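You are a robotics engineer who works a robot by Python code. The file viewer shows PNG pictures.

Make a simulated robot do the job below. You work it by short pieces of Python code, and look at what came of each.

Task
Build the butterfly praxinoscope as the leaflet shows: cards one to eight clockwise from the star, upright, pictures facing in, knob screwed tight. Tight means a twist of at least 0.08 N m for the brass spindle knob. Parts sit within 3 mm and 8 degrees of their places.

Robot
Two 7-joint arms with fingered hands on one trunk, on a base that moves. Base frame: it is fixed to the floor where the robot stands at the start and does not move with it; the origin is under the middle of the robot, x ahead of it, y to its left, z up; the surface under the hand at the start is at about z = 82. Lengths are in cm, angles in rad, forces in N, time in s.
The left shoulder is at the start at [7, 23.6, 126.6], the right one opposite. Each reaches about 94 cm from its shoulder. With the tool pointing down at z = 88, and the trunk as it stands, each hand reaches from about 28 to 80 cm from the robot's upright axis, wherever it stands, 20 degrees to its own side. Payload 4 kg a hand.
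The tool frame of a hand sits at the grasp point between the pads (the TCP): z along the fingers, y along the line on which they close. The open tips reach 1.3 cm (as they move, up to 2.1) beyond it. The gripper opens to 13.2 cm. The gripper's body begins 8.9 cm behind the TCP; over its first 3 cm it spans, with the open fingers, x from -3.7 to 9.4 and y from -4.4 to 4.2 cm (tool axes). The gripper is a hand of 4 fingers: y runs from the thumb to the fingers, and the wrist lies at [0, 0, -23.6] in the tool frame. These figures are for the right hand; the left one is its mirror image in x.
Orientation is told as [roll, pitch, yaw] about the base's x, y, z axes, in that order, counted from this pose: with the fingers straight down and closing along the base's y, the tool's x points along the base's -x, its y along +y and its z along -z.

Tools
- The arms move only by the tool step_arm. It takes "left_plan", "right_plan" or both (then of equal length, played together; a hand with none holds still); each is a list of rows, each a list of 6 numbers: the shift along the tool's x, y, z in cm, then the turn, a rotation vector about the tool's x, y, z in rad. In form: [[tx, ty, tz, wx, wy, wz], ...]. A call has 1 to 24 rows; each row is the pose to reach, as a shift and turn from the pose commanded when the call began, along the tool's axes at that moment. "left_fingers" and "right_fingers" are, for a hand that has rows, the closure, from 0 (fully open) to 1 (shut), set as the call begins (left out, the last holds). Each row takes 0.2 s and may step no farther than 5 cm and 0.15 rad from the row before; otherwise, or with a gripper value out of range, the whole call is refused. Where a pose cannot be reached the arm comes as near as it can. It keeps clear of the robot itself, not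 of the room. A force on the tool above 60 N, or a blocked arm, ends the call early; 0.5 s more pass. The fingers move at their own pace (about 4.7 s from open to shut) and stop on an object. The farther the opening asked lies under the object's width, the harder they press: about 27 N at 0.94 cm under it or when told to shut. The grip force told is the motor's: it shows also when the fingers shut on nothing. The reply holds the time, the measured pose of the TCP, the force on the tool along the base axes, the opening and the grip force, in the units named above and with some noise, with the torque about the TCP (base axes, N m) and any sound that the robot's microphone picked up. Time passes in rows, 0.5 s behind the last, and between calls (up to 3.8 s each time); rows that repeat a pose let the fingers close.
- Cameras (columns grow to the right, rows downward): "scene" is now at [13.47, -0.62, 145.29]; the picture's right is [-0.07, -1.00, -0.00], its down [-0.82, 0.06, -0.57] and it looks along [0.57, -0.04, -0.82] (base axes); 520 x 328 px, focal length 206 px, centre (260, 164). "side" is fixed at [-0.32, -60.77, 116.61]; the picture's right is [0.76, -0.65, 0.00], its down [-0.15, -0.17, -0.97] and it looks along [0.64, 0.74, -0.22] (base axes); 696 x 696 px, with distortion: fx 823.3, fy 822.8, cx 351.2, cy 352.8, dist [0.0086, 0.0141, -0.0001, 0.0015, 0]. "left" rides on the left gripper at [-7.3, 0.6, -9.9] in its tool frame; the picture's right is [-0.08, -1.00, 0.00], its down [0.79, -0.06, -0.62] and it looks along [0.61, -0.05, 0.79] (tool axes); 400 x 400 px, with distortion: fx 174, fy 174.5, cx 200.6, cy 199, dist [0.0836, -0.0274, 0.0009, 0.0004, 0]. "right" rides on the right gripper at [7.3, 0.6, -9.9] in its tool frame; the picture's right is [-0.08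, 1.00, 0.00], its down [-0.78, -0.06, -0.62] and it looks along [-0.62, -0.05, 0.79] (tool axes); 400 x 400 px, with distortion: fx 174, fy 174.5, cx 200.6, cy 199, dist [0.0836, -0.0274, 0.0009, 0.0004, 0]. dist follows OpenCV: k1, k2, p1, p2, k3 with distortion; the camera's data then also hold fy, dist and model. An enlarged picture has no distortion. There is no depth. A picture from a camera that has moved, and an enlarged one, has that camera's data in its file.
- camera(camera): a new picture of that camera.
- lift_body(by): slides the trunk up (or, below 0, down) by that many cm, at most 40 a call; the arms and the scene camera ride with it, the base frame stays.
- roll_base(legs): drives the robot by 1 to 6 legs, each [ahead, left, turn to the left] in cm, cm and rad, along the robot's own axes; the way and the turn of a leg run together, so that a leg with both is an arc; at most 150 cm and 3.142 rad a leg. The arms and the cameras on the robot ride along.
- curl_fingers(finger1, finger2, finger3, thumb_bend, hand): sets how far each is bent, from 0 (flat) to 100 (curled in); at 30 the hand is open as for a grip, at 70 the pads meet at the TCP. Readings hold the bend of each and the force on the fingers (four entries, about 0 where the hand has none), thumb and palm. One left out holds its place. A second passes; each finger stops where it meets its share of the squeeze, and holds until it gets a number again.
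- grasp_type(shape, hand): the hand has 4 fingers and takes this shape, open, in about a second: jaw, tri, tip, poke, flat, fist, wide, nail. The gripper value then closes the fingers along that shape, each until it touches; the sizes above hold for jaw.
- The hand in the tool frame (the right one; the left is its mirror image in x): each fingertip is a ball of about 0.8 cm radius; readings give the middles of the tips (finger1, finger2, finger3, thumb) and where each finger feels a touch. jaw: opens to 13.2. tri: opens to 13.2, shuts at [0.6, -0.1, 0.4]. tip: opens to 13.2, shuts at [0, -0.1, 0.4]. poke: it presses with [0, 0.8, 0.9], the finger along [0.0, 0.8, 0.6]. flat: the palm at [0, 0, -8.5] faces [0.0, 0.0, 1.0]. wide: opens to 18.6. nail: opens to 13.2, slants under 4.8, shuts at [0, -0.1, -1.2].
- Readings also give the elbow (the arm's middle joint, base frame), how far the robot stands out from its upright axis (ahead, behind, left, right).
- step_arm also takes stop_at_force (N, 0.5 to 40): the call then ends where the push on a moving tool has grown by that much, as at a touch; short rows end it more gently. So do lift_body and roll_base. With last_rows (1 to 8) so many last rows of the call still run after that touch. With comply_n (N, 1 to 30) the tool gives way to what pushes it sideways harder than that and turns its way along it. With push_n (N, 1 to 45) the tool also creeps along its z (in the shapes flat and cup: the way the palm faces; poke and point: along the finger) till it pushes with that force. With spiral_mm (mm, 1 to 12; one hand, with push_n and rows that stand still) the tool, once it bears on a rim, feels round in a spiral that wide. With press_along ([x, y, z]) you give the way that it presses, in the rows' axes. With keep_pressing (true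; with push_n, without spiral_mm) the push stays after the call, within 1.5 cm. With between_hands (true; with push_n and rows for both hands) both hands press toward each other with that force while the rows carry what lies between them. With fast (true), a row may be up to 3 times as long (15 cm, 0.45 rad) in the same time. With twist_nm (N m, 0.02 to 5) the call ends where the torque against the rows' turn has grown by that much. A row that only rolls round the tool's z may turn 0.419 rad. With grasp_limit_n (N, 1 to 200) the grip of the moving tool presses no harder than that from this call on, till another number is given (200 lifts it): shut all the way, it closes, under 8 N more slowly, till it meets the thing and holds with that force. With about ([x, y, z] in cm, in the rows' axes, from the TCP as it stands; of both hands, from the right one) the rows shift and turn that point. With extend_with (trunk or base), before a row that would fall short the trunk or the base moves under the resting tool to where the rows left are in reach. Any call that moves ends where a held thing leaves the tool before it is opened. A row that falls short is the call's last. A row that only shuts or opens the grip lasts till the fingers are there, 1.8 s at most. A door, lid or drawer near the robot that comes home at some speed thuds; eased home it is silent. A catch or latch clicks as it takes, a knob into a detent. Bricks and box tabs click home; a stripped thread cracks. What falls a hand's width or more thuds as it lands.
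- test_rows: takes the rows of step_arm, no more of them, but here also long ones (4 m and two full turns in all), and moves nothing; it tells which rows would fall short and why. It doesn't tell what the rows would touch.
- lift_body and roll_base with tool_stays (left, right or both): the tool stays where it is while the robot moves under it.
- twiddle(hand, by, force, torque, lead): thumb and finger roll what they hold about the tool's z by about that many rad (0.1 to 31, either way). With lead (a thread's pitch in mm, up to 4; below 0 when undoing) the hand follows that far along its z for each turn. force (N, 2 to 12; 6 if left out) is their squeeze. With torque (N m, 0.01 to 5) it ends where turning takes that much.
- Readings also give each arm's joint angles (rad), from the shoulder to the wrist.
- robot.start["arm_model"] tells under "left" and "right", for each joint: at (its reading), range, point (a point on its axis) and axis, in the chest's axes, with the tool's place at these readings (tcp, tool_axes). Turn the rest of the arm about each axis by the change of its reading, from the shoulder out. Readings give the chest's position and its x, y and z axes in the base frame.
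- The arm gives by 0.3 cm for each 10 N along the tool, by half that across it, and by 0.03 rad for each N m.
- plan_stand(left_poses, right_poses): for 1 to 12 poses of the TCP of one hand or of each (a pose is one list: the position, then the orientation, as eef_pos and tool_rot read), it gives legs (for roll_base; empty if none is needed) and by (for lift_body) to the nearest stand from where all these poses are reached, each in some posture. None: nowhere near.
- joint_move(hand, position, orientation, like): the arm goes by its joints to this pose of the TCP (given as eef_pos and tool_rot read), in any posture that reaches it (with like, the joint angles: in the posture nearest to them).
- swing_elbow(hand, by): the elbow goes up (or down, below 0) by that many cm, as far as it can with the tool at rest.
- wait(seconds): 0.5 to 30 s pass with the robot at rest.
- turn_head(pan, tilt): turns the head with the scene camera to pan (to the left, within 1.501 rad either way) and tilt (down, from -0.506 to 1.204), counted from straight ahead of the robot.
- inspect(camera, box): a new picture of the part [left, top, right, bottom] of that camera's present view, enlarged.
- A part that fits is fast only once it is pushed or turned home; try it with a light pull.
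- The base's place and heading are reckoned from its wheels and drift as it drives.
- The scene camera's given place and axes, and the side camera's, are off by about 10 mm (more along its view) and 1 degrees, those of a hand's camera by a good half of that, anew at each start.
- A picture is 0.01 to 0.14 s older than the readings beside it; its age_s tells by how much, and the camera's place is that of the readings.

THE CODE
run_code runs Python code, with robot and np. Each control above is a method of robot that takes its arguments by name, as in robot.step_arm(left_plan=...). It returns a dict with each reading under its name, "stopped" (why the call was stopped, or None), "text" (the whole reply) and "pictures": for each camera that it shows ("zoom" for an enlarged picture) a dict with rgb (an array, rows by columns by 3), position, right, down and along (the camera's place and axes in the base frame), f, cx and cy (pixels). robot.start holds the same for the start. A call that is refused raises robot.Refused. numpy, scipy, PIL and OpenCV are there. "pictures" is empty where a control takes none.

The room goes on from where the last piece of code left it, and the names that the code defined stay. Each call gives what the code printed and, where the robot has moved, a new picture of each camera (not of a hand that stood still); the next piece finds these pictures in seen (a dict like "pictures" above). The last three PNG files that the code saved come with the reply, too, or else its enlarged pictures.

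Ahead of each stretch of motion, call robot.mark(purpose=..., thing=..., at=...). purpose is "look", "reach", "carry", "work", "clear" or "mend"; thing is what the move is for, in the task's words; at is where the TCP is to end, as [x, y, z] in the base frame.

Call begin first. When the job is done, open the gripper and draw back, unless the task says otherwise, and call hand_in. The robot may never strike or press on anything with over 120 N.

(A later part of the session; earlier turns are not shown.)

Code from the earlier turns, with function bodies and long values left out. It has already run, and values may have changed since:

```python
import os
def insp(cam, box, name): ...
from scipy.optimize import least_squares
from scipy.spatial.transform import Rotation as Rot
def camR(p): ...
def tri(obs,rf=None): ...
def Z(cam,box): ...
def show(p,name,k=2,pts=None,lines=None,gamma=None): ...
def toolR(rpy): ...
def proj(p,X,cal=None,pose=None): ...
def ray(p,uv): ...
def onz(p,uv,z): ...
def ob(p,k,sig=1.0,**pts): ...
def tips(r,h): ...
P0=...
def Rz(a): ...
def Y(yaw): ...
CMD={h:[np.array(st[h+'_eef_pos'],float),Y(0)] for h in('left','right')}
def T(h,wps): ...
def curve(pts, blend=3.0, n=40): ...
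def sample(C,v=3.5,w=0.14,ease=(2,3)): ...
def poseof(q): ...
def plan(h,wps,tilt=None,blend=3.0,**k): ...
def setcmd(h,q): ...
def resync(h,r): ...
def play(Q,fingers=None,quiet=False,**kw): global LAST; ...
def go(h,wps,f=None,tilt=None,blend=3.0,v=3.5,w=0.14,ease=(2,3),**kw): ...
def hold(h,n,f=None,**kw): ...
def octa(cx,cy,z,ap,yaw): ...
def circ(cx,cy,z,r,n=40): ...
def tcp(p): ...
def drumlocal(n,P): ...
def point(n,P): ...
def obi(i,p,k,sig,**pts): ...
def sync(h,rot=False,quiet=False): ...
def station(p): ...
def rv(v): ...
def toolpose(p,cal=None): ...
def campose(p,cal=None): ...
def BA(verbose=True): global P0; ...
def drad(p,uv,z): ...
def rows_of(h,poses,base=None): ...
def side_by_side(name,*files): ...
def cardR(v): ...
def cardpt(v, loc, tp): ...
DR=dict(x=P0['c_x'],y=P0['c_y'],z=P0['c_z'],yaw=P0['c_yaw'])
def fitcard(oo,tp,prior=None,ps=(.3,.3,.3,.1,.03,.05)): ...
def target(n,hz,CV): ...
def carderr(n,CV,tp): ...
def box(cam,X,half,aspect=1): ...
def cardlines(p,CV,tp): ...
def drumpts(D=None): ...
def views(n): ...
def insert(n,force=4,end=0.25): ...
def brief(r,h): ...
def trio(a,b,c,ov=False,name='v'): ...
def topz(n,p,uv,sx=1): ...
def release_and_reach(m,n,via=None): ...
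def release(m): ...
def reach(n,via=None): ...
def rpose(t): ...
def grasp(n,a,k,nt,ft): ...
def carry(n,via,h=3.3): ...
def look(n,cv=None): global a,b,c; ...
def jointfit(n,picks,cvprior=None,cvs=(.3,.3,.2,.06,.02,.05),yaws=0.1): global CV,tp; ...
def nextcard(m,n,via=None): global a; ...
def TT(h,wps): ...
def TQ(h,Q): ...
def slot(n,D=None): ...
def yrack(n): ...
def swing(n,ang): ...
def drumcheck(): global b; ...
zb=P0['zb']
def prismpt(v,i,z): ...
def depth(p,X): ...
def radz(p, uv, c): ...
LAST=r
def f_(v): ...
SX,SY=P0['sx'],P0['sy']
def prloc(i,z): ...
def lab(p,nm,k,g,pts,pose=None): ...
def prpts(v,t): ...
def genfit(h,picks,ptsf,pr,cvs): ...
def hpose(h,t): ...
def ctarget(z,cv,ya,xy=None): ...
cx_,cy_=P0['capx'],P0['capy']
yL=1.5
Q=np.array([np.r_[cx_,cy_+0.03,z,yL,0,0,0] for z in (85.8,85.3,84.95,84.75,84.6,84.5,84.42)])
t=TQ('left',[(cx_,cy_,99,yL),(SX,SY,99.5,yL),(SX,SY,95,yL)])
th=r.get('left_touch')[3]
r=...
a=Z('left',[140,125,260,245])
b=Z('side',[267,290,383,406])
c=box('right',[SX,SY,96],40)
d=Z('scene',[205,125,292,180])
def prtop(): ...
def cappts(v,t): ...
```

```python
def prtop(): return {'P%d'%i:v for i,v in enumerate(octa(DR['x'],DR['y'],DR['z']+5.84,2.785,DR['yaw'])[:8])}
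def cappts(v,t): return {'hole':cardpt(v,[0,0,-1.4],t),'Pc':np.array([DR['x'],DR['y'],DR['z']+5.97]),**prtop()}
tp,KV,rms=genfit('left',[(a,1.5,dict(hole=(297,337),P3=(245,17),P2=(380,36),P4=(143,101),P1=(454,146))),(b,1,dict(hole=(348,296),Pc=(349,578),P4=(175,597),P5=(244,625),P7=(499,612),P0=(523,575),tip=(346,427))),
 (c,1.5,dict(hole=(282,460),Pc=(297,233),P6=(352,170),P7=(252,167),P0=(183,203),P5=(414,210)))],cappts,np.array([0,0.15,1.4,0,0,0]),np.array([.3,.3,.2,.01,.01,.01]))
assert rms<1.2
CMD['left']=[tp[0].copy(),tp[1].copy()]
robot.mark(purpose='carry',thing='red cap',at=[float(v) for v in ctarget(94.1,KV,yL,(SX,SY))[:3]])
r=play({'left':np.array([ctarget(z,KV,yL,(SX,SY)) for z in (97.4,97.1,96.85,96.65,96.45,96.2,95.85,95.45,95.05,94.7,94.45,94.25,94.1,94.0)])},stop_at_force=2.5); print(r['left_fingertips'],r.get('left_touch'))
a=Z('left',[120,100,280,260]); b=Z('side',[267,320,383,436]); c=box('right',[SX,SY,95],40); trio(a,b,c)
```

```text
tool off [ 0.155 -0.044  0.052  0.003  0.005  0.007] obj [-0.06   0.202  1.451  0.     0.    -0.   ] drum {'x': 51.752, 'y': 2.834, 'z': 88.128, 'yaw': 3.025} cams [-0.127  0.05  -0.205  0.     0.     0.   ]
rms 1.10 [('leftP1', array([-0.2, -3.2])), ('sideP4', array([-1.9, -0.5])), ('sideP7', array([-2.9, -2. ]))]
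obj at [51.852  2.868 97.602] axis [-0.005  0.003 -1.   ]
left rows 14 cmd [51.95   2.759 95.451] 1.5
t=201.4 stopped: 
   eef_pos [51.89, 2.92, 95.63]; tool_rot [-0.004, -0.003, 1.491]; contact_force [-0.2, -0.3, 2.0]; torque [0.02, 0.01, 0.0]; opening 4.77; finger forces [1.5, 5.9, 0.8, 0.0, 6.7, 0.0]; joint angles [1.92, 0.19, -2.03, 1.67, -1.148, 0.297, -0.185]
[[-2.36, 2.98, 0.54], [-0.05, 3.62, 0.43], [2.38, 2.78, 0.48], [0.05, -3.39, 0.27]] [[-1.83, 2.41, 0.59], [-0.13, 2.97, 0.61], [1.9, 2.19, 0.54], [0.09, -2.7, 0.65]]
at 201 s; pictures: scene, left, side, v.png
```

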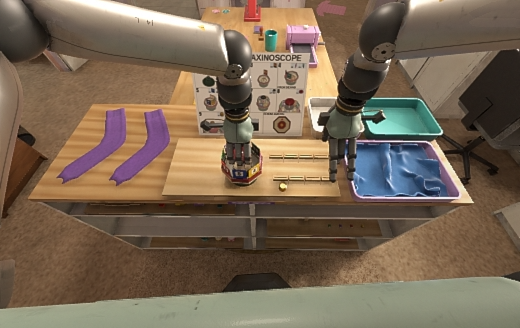

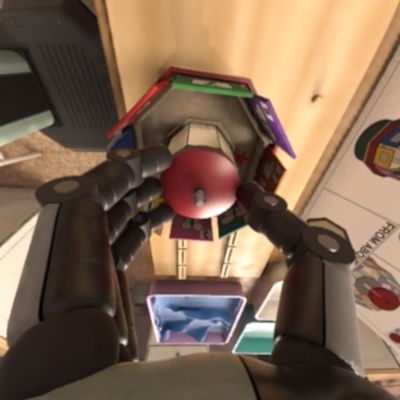

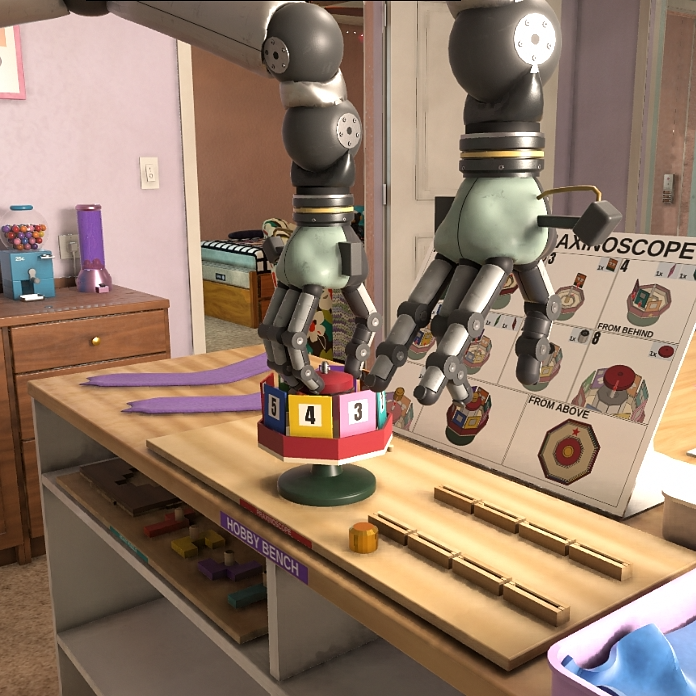

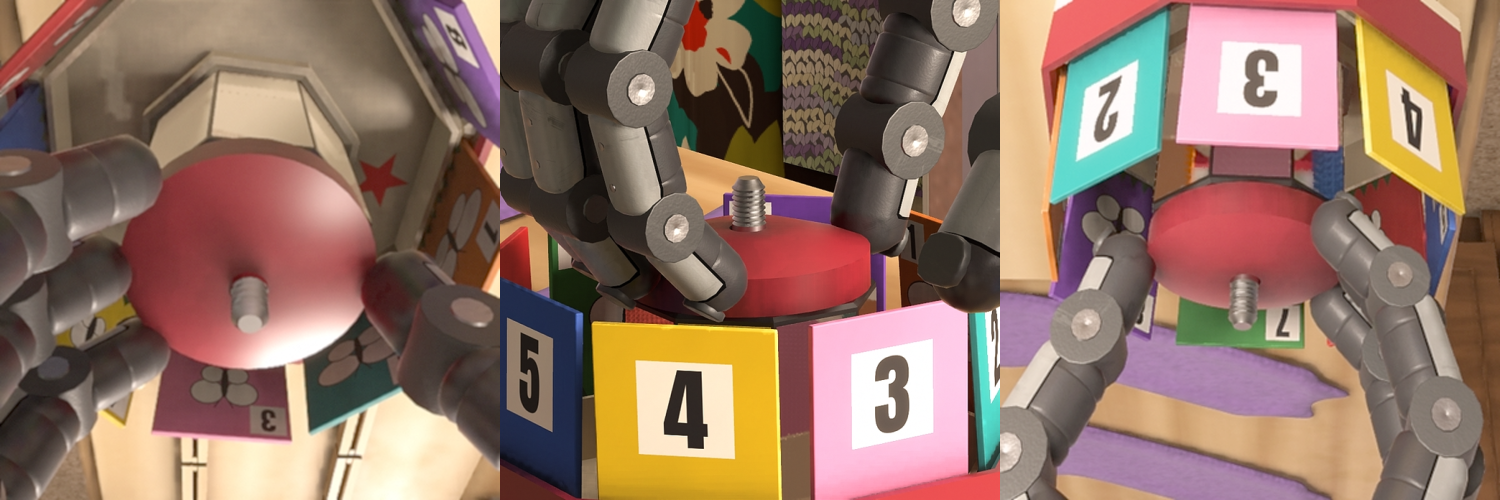

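```python
robot.mark(purpose='clear',thing='red cap',at=[51,33,102])
r=hold('left',1,f=0.645,quiet=True); print(r['left_opening'],r['left_finger forces'])
assert max(r['left_finger forces'])<0.8
p=CMD['left'][0].copy()
r=go('left',[(p[0],p[1],101,yL),(51,33,102,yL)],tilt=[0,0,0],blend=2,v=3.5,ease=(4,3),quiet=True)
kx,ky=P0['kx'],P0['ky']; yK=2.75
t=TQ('right',[(kx,ky-2,93,yK),(kx,ky,84.7,yK),(kx,ky,99,yK),(SX,SY,99,yK),(SX,SY,97,yK)]); print(t); assert 'every row' in t
robot.mark(purpose='reach',thing='brass spindle knob',at=[kx,ky,84.75])
r=go('right',[(kx,ky-1,92,yK-0.1),(kx,ky,88.5,yK),(kx,ky,86.6,yK)],f=0.68,blend=[3,1],v=2.2,w=0.13,ease=(2,3)); print(r['right_fingertips'])
a=Z('right',[130,90,280,240]); b=Z('side',[300,460,430,590])
show(a,'a',1.7,gamma=.7,lines=[proj(a,circ(kx,ky,zb+z,rr),pose=rpose(CMD['right'])) for z,rr in((2.03,.89),)]); show(b,'b',1,pts=proj(b,CMD['right'][0]+np.array(r['right_fingertips'])@CMD['right'][1].T))
```

```text
6.55 [0.0, 0.0, 0.1, 0.0, 0.0, 0.0]
every row is in reach
right rows 13 cmd [ 45.214 -10.308  86.6  ] 2.75
t=209.8 stopped: 
   eef_pos [45.31, -10.48, 86.78]; tool_rot [0.011, 0.008, 2.749]; contact_force [0.2, -0.4, 0.5]; torque [0.0, 0.0, 0.01]; opening 4.32; finger forces [0.1, 0.0, 0.0, 0.1, 0.0, 0.0]; joint angles [1.874, 0.339, -2.239, 1.965, -0.96, 0.056, -1.201]
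[[2.27, 9.89, -0.93], [-0.01, 2.92, 0.58], [-2.29, 10.31, -1.29], [0.1, -2.93, 0.23]]
at 210 s; pictures: scene, right, left, side, a.png, b.png
```

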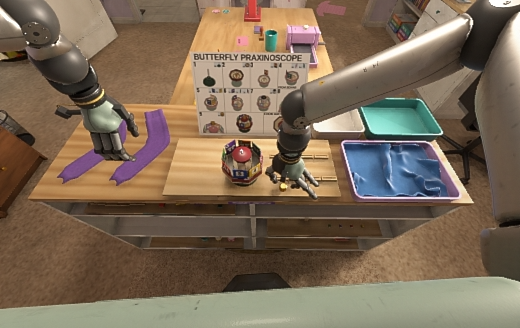

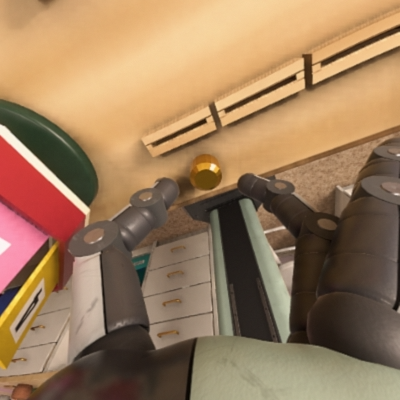

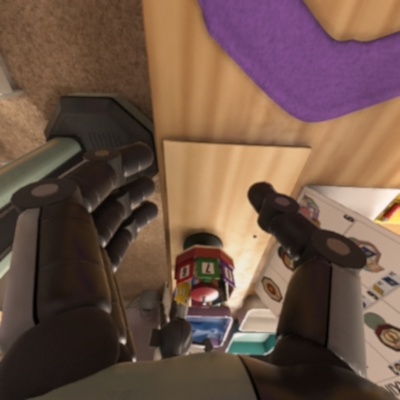

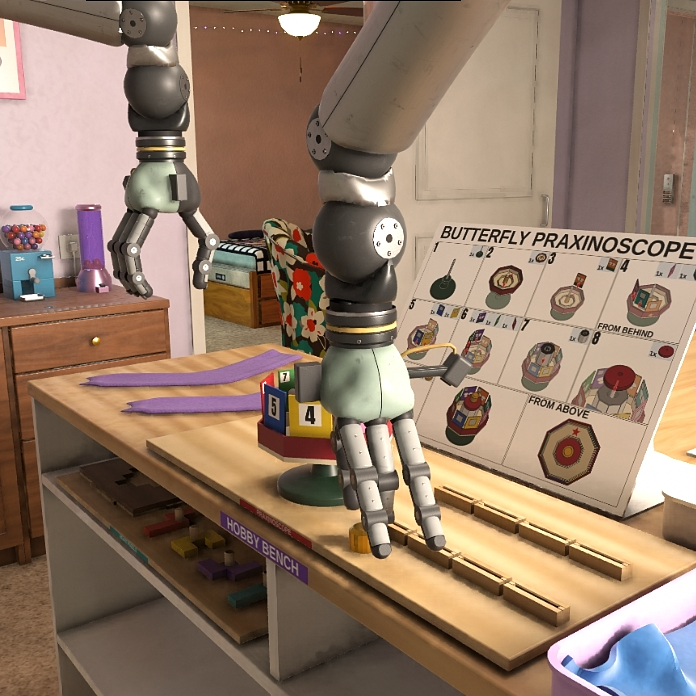

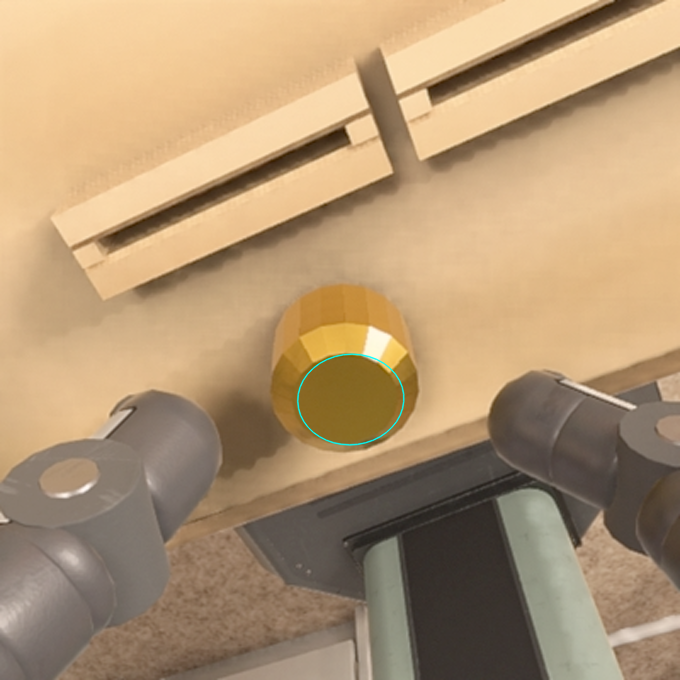

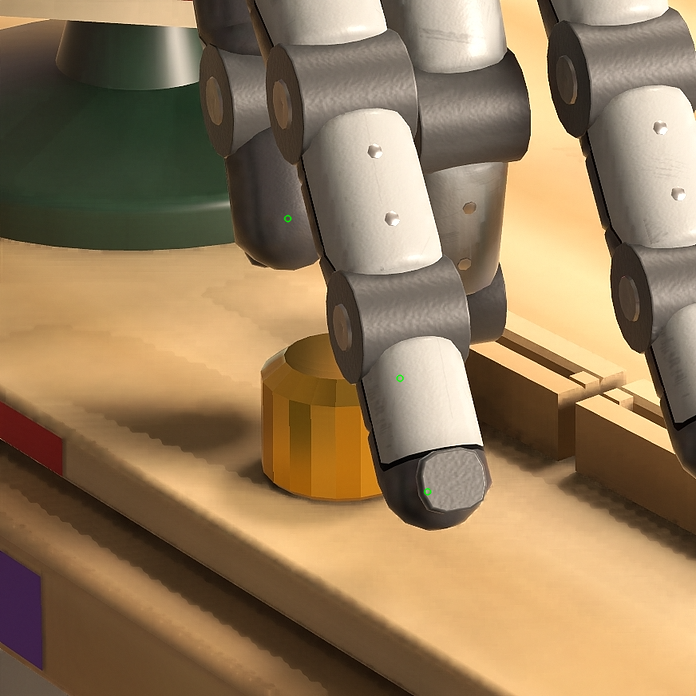

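```python
Rm=Rot.from_matrix([tcp(a)[1],toolR(LAST['right_tool_rot'])]).mean().as_matrix(); om=(CMD['right'][0]+tcp(a)[0]+LAST['right_eef_pos'])/3
s=least_squares(lambda v:np.r_[proj(a,[kx,ky,zb+2.03],pose=rpose((v,Rm)))-np.array([346,402])/1.7,(v-om)/[.2,.2,.05]],om); print(s.x,om)
CMD['right']=[s.x.copy(),Rm]
r=go('right',[(kx,ky,84.75,yK)],f=0.73,v=0.7,ease=(1,1),stop_at_force=3,quiet=True); assert not r['stopped']
r=hold('right',1,f=0.89,grasp_limit_n=8); print(r['right_fingertips'],r.get('right_touch'))
if r['right_finger forces'][4]<5: r=hold('right',2); print(r['right_fingertips'],r.get('right_touch'))
a=Z('right',[150,130,260,240]); show(a,'a',1.7,gamma=.7,lines=[proj(a,circ(kx,ky,zb+2.03,.89),pose=rpose(CMD['right']))])
```

```text
[ 45.264 -10.398  86.743] [ 45.298 -10.365  86.742]
right rows 1 cmd [ 45.214 -10.308  84.75 ] 2.75
t=212.5 stopped: 
   eef_pos [45.27, -10.29, 84.88]; tool_rot [0.001, -0.006, 2.748]; contact_force [-0.3, -0.2, -0.6]; mean force [0.14, 0.29, 0.0]; torque [-0.02, 0.01, 0.0]; opening 2.25; finger forces [0.1, 7.1, 0.1, 0.0, 6.9, 0.1]; joint angles [1.815, 0.347, -2.234, 1.934, -0.953, 0.024, -1.234]
[[2.34, 9.11, -0.36], [-0.02, 1.78, 0.5], [-2.35, 9.49, -0.51], [0.01, -2.16, 0.29]] [None, [0.05, 1.25, 0.48], None, [0.0, -1.26, 0.35]]
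at 213 s; pictures: scene, right, side, a.png
```

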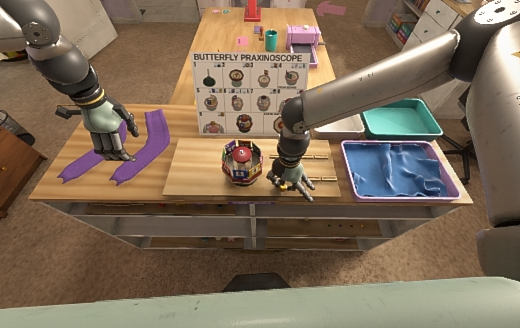

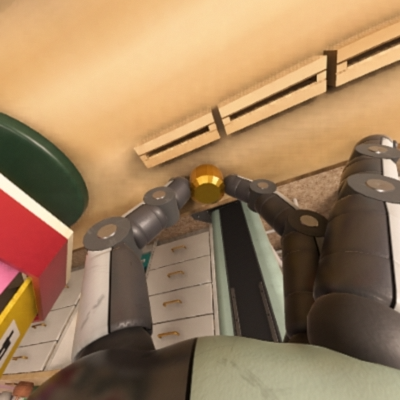

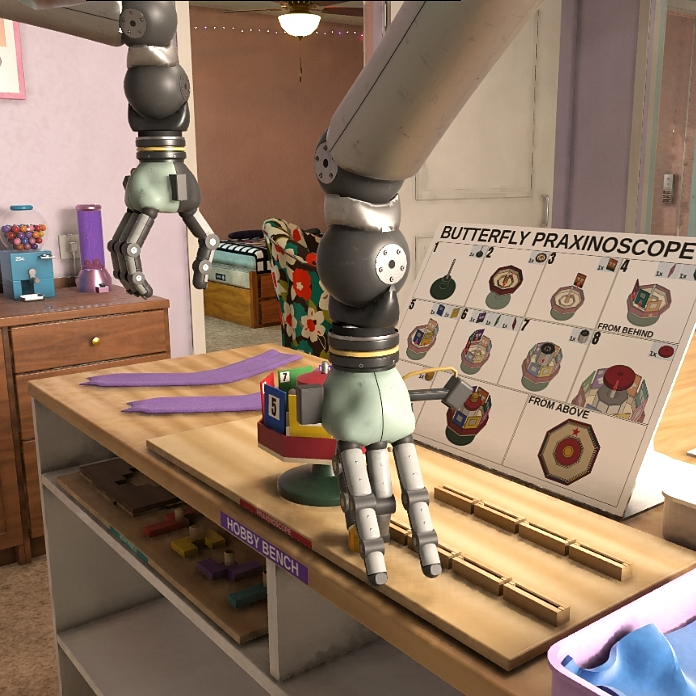

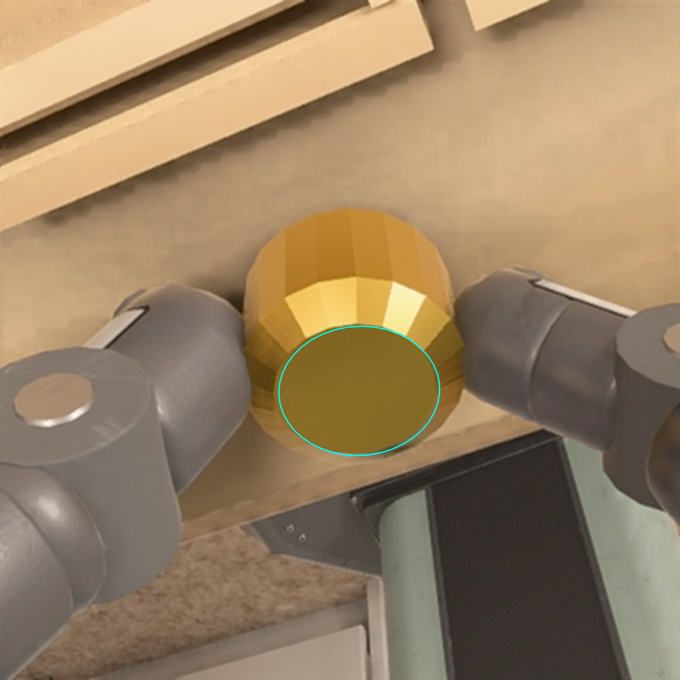

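```python
kn0=a; yS=4.1
t=TQ('right',[(kx,ky,98,yK),(SX,SY,100,yS),(SX,SY,97,yS),(SX,SY,97,2),(SX,SY,97,0),(SX,SY,97,-1.0)]); print(t); assert 'every row' in t
robot.mark(purpose='carry',thing='brass spindle knob',at=[SX,SY,98.2])
r=go('right',[(kx-0.2,ky-0.5,96,yK),(kx+0.5,ky+1,100.5,yK+0.2),(SX,SY,100.3,yS),(SX,SY,99.0,yS)],v=2.6,w=0.14,ease=(3,3),blend=[2,2.2,0.6]); print(r['right_fingertips'],r.get('right_touch'))
a=Z('right',[115,55,295,235]); b=Z('side',[267,300,383,416]); c=box('left',[SX,SY,96],34)
KN=np.array([0,0,1.66,0,0,0.])
def knlines(p,v,t,pose=None): return [proj(p,cardpt(v,circ(0,0,-z,rr),t),pose=pose) for z,rr in((2.03,.89),(0.0,1.28))]
show(a,'a',2,gamma=.7,lines=knlines(a,KN,CMD['right'],rpose(CMD['right']))[:1]); show(b,'b',1.3); show(c,'c',2,gamma=.7)
```

```text
every row is in reach
right rows 18 cmd [51.752  2.834 99.   ] 4.1
t=216.6 stopped: 
   eef_pos [51.74, 2.79, 99.18]; tool_rot [-0.001, -0.002, -2.182]; contact_force [-0.6, -1.0, -0.9]; torque [0.01, -0.01, 0.01]; opening 2.22; finger forces [0.0, 6.8, 0.0, 0.0, 6.7, 0.0]; joint angles [2.117, -0.012, -2.194, 1.614, -0.916, 0.52, -2.471]
[[2.28, 8.63, 0.17], [-0.02, 1.78, 0.5], [-2.31, 8.17, 0.19], [0.01, -2.16, 0.29]] [None, [0.03, 1.18, 0.51], None, [0.03, -1.32, 0.29]]
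at 217 s; pictures: scene, right, side, a.png, b.png, c.png
```

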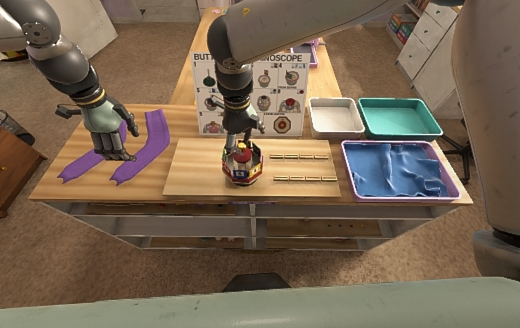

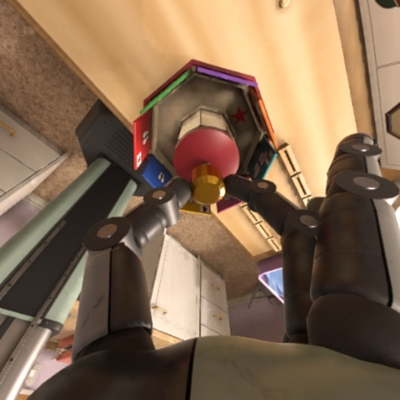

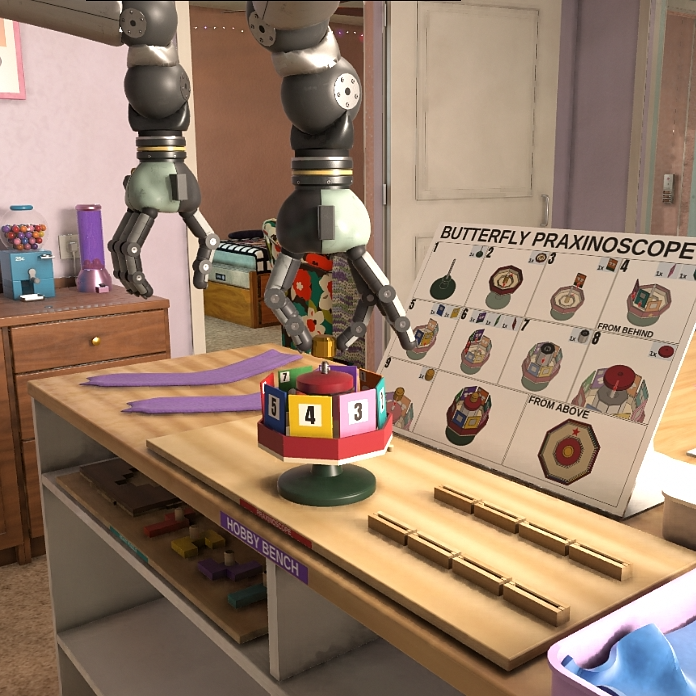

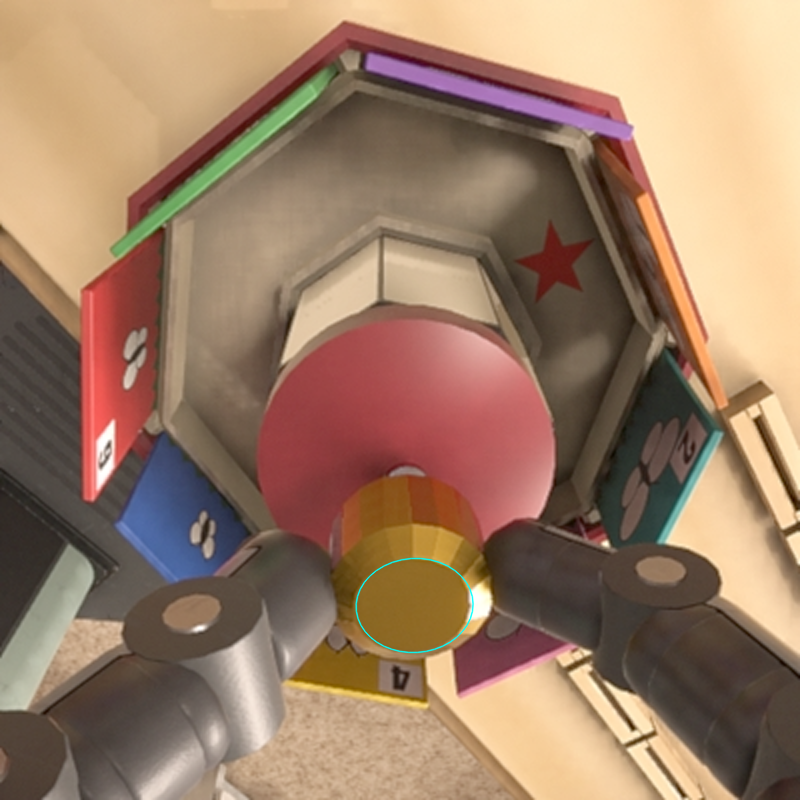

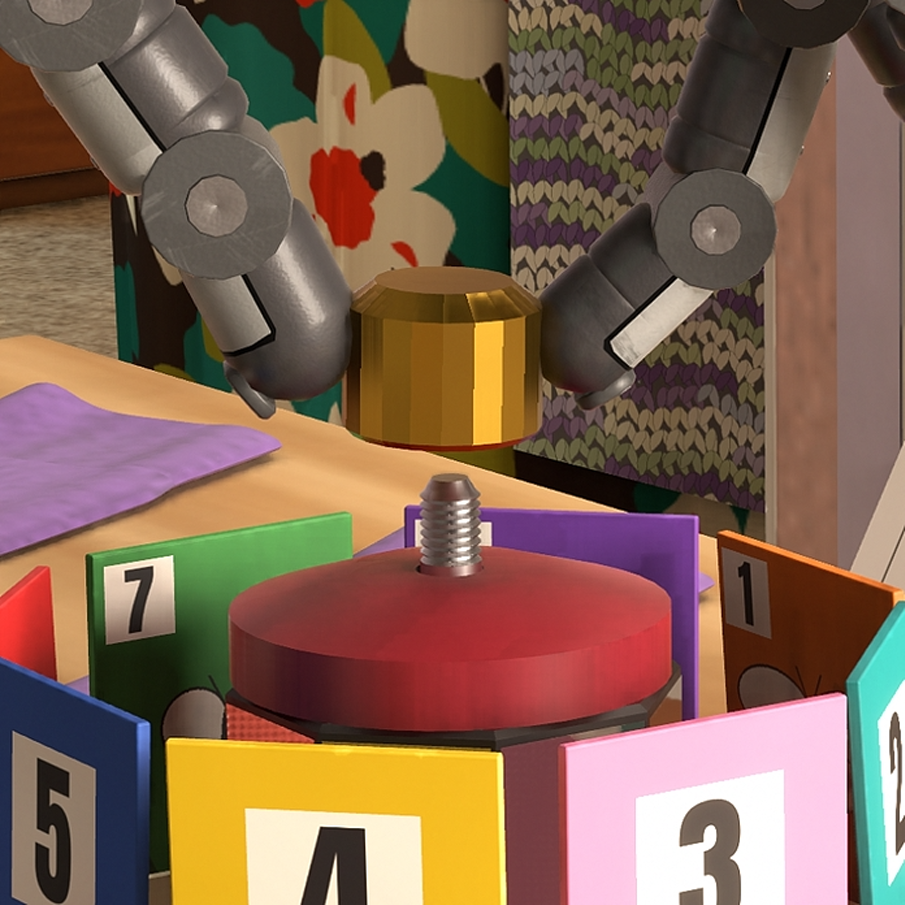

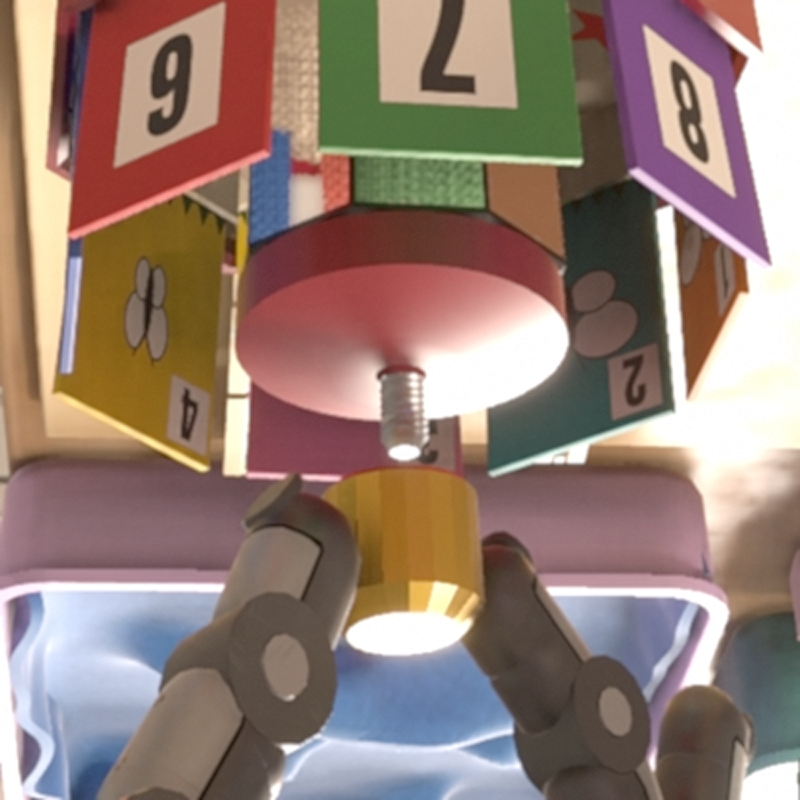

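```python
def knobz(b,uv): return radz(b,uv,(SX,SY))[1]+zb-2.03
print('knob bottom',knobz(b,np.array([445,280])/1.3),'cap top',radz(b,np.array([450,570])/1.3,(SX,SY))[1]+zb)
KX,KY=SX+0.025,SY-0.055
r=play({'right':np.array([np.r_[KX,KY,z,yS,0,0,0] for z in (98.8,98.55,98.35,98.2,98.05,97.9,97.75,97.6,97.45,97.3)])},stop_at_force=2.5); print(r['right_fingertips'],r.get('right_touch'))
def kviews():
    global a,b,c
    a=Z('right',[150,120,265,235]); b=Z('side',[267,310,383,426]); c=box('left',[SX,SY,96],34); trio(a,b,c)
kviews(); show(b,'b',1.3)
```

```text
knob bottom 97.33339756540316 cap top 95.49939756540316
right rows 10 cmd [51.99  2.77 97.98] 4.098
t=218.9 stopped: stopped in row 9 (right hand): the force on the tool changed by as much as was asked; the commanded pose now l
   eef_pos [51.99, 2.77, 97.98]; tool_rot [-0.003, 0.0, -2.185]; contact_force [0.5, -0.3, -0.1]; torque [0.01, 0.0, 0.0]; opening 2.11; finger forces [0.1, 7.3, 0.0, 0.0, 7.1, 0.1]; joint angles [2.093, -0.019, -2.204, 1.607, -0.908, 0.499, -2.471]
[[2.3, 8.59, -0.01], [-0.02, 1.78, 0.5], [-2.29, 8.17, 0.36], [0.06, -2.1, 0.44]] [None, [-0.06, 1.24, 0.5], None, [0.04, -1.39, 0.4]]
at 219 s; pictures: scene, right, side, v.png, b.png
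```

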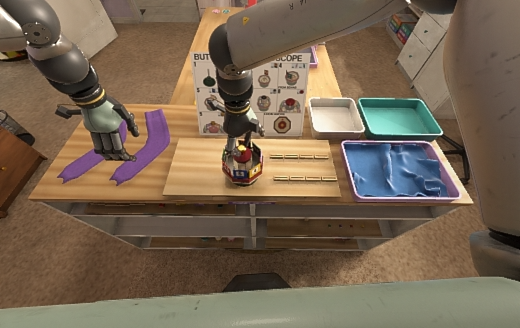

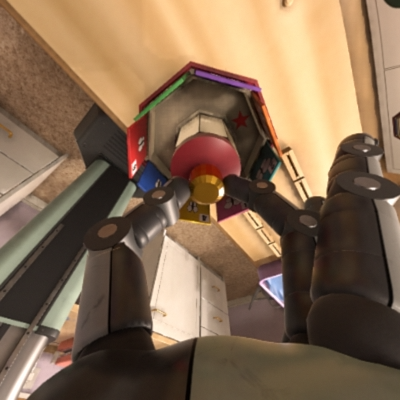

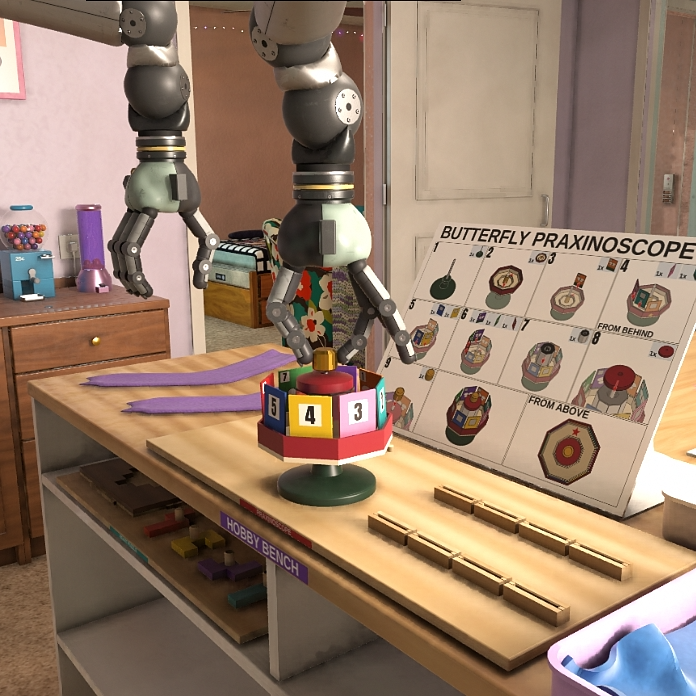

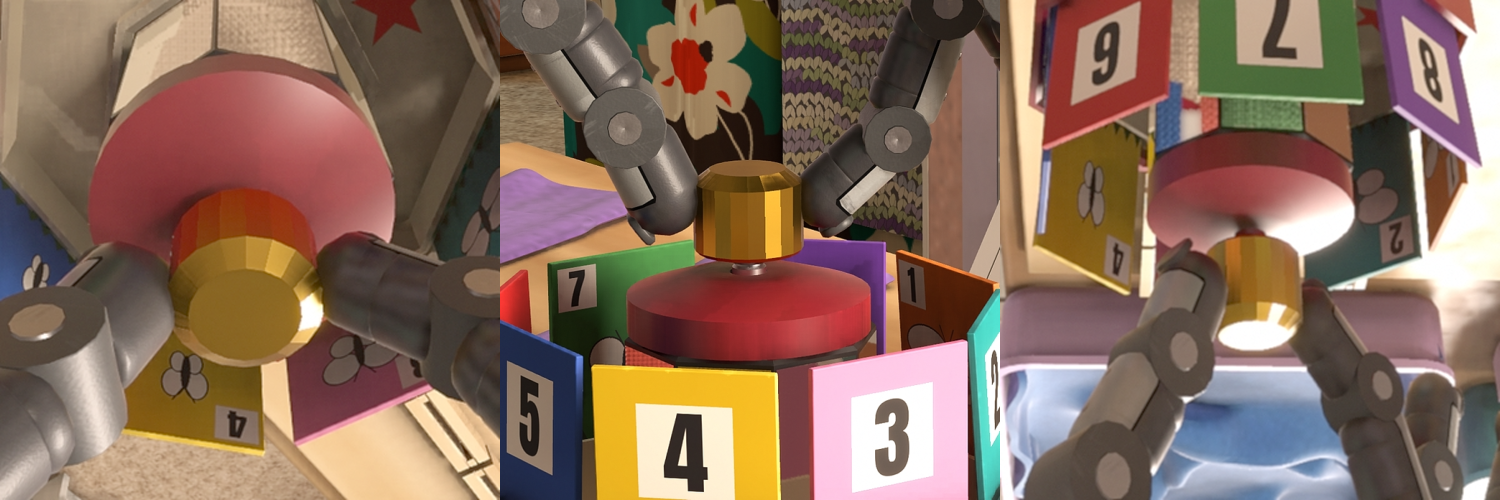

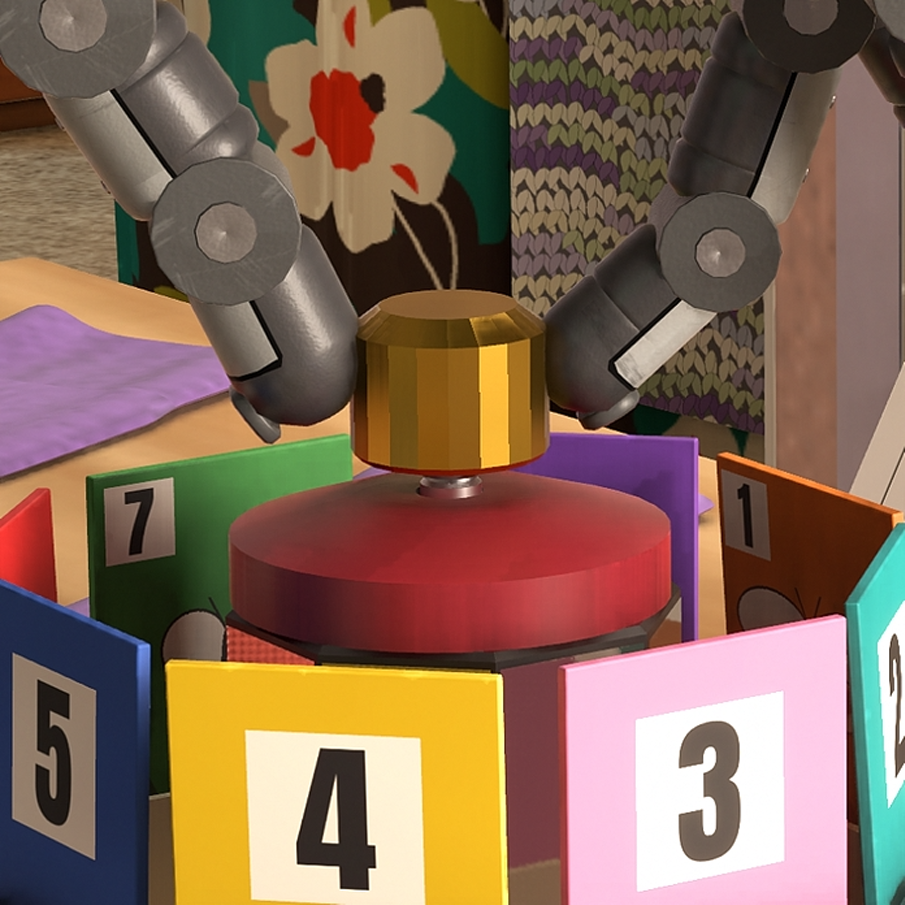

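```python
print('knob bottom',knobz(b,np.array([450,304])/1.3))
robot.mark(purpose='work',thing='brass spindle knob',at=[SX,SY,97.3])
r=robot.twiddle(hand='right',by=6.3,force=6,torque=0.12,lead=1.25); LAST=r; brief(r,'right'); print(r['right_fingertips'])
kviews(); show(b,'b',1.3)
```

```text
knob bottom 95.98639756540315
t=235.8 stopped: 
   eef_pos [51.78, 2.89, 97.81]; tool_rot [0.005, 0.0, 0.941]; contact_force [1.3, -0.6, -0.4]; mean force [0.18, -0.14, -0.13]; torque [-0.05, 0.01, 0.0]; opening 3.27; finger forces [0.0, 0.0, 0.1, 0.0, 0.0, 0.0]; joint angles [1.798, 0.091, -1.792, 1.511, -1.381, 0.236, 0.476]
  * fingers rolled 6.301
  * strokes 3
[[2.25, 9.71, -0.8], [-0.05, 2.44, 0.48], [-2.27, 10.02, -1.01], [-0.01, -2.48, 0.33]]
at 236 s; pictures: scene, right, side, v.png, b.png
```

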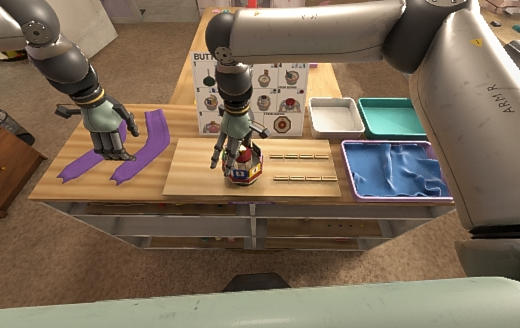

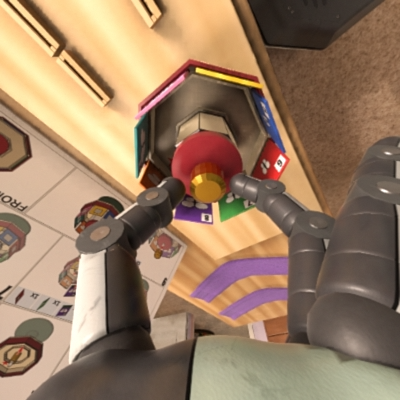

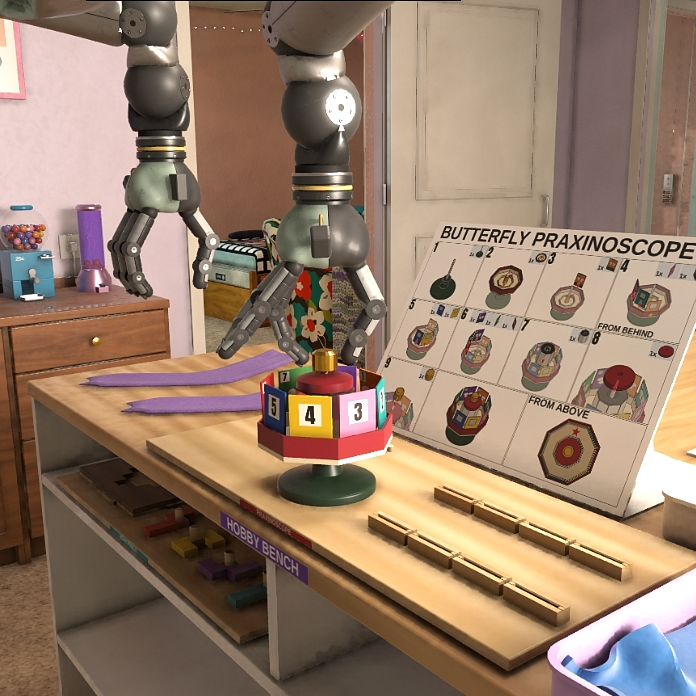

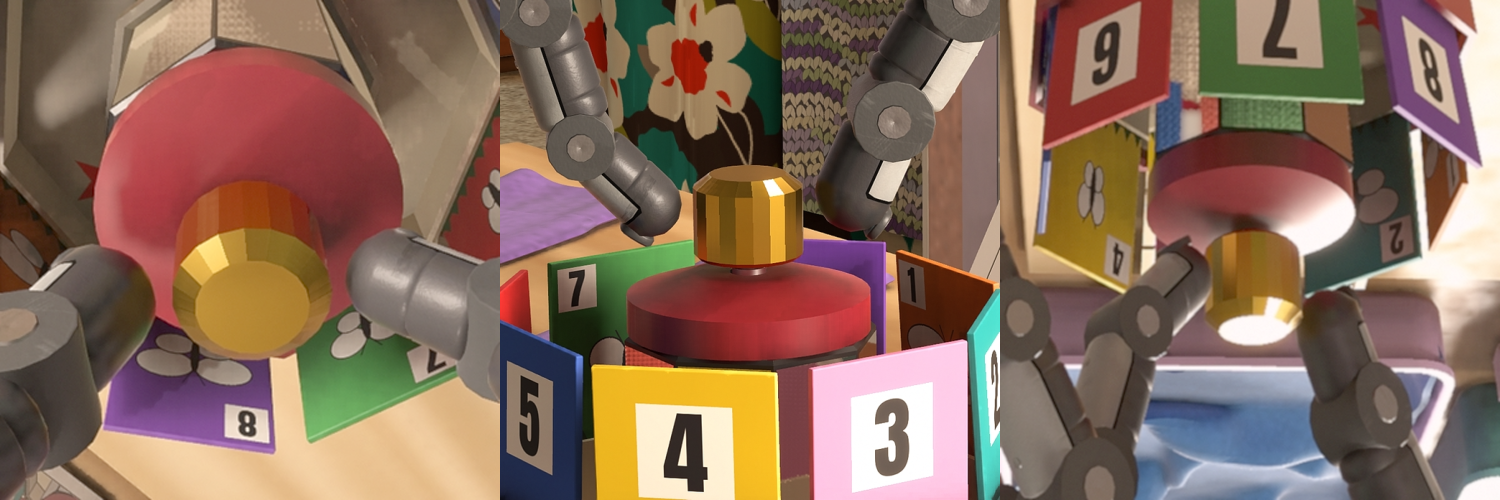

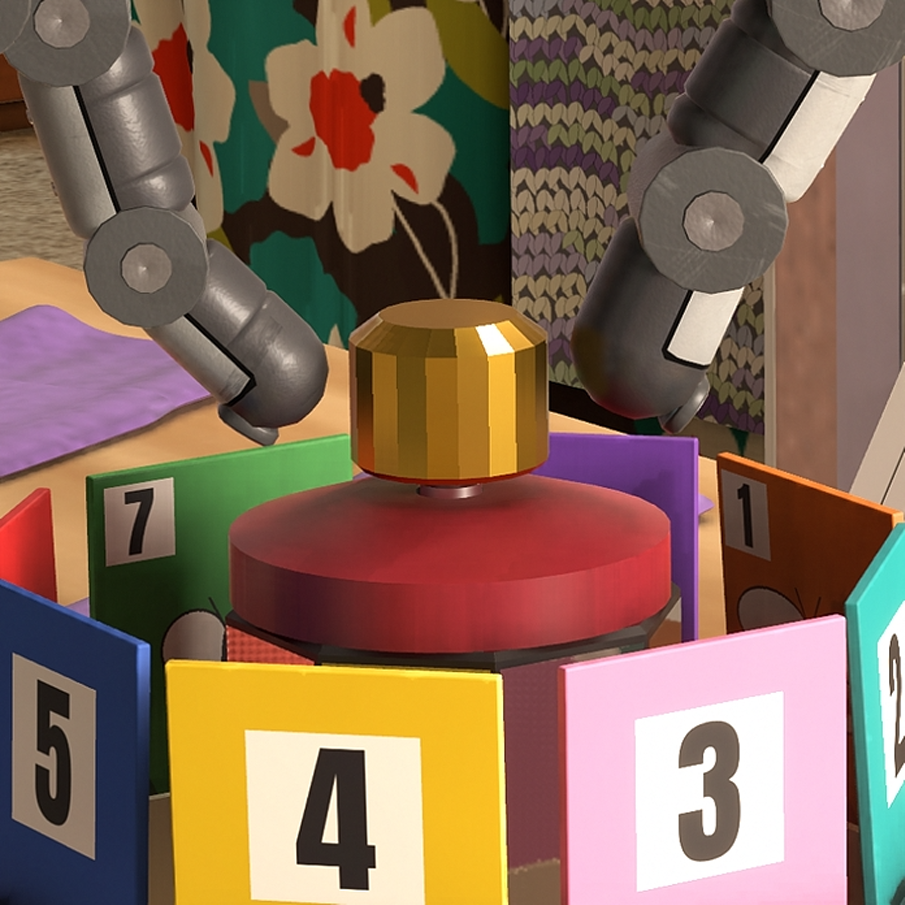

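```python
print('knob bottom',knobz(b,np.array([448,313])/1.3))
r=robot.twiddle(hand='right',by=25,force=10,torque=0.12,lead=1.25); LAST=r; brief(r,'right'); print(r['stopped']); print(r['right_fingertips']); print(r['text'][-500:])
kviews(); show(b,'b',1.3)
```

```text
knob bottom 95.86739756540315
t=287.8 stopped: the twist at the wrist rose to the torque asked for
   eef_pos [51.71, 2.94, 97.33]; tool_rot [-0.002, -0.001, 1.525]; contact_force [-0.3, -0.7, -0.2]; mean force [-0.4, -0.36, -0.32]; torque [-0.01, 0.0, 0.0]; opening 3.23; finger forces [0.1, 0.1, 0.1, 0.0, 0.0, 0.0]; joint angles [1.841, 0.082, -1.866, 1.534, -1.306, 0.274, -0.077]
  * fingers rolled 13.02
  * strokes 7
the twist at the wrist rose to the torque asked for
[[2.25, 10.07, -0.88], [-0.05, 2.44, 0.48], [-2.31, 10.07, -1.04], [0.0, -2.54, 0.33]]
-1.04], [0.0, -2.54, 0.33]]
right_joint angles: [1.841, 0.082, -1.866, 1.534, -1.306, 0.274, -0.077]
right_elbow: [40.56, -23.62, 135.03]
trunk travel left (down, up): [-74.4, 19.6]
robot x, y, heading: [-0.04, 0.06, -0.0]
stands out: [58.7, 28.8, 57.4, 30.3]
chest position: [0.53, 0.17, 126.36]
chest axes: [[1.0, 0.0, -0.0038], [0.0, 1.0, -0.0014], [0.0038, 0.0014, 1.0]]
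head pan, tilt: [-0.072, 0.965]
fingers rolled: 13.02
strokes: 7
stopped: the twist at the wrist rose to the torque asked for
at 288 s; pictures: scene, right, side, v.png, b.png
```

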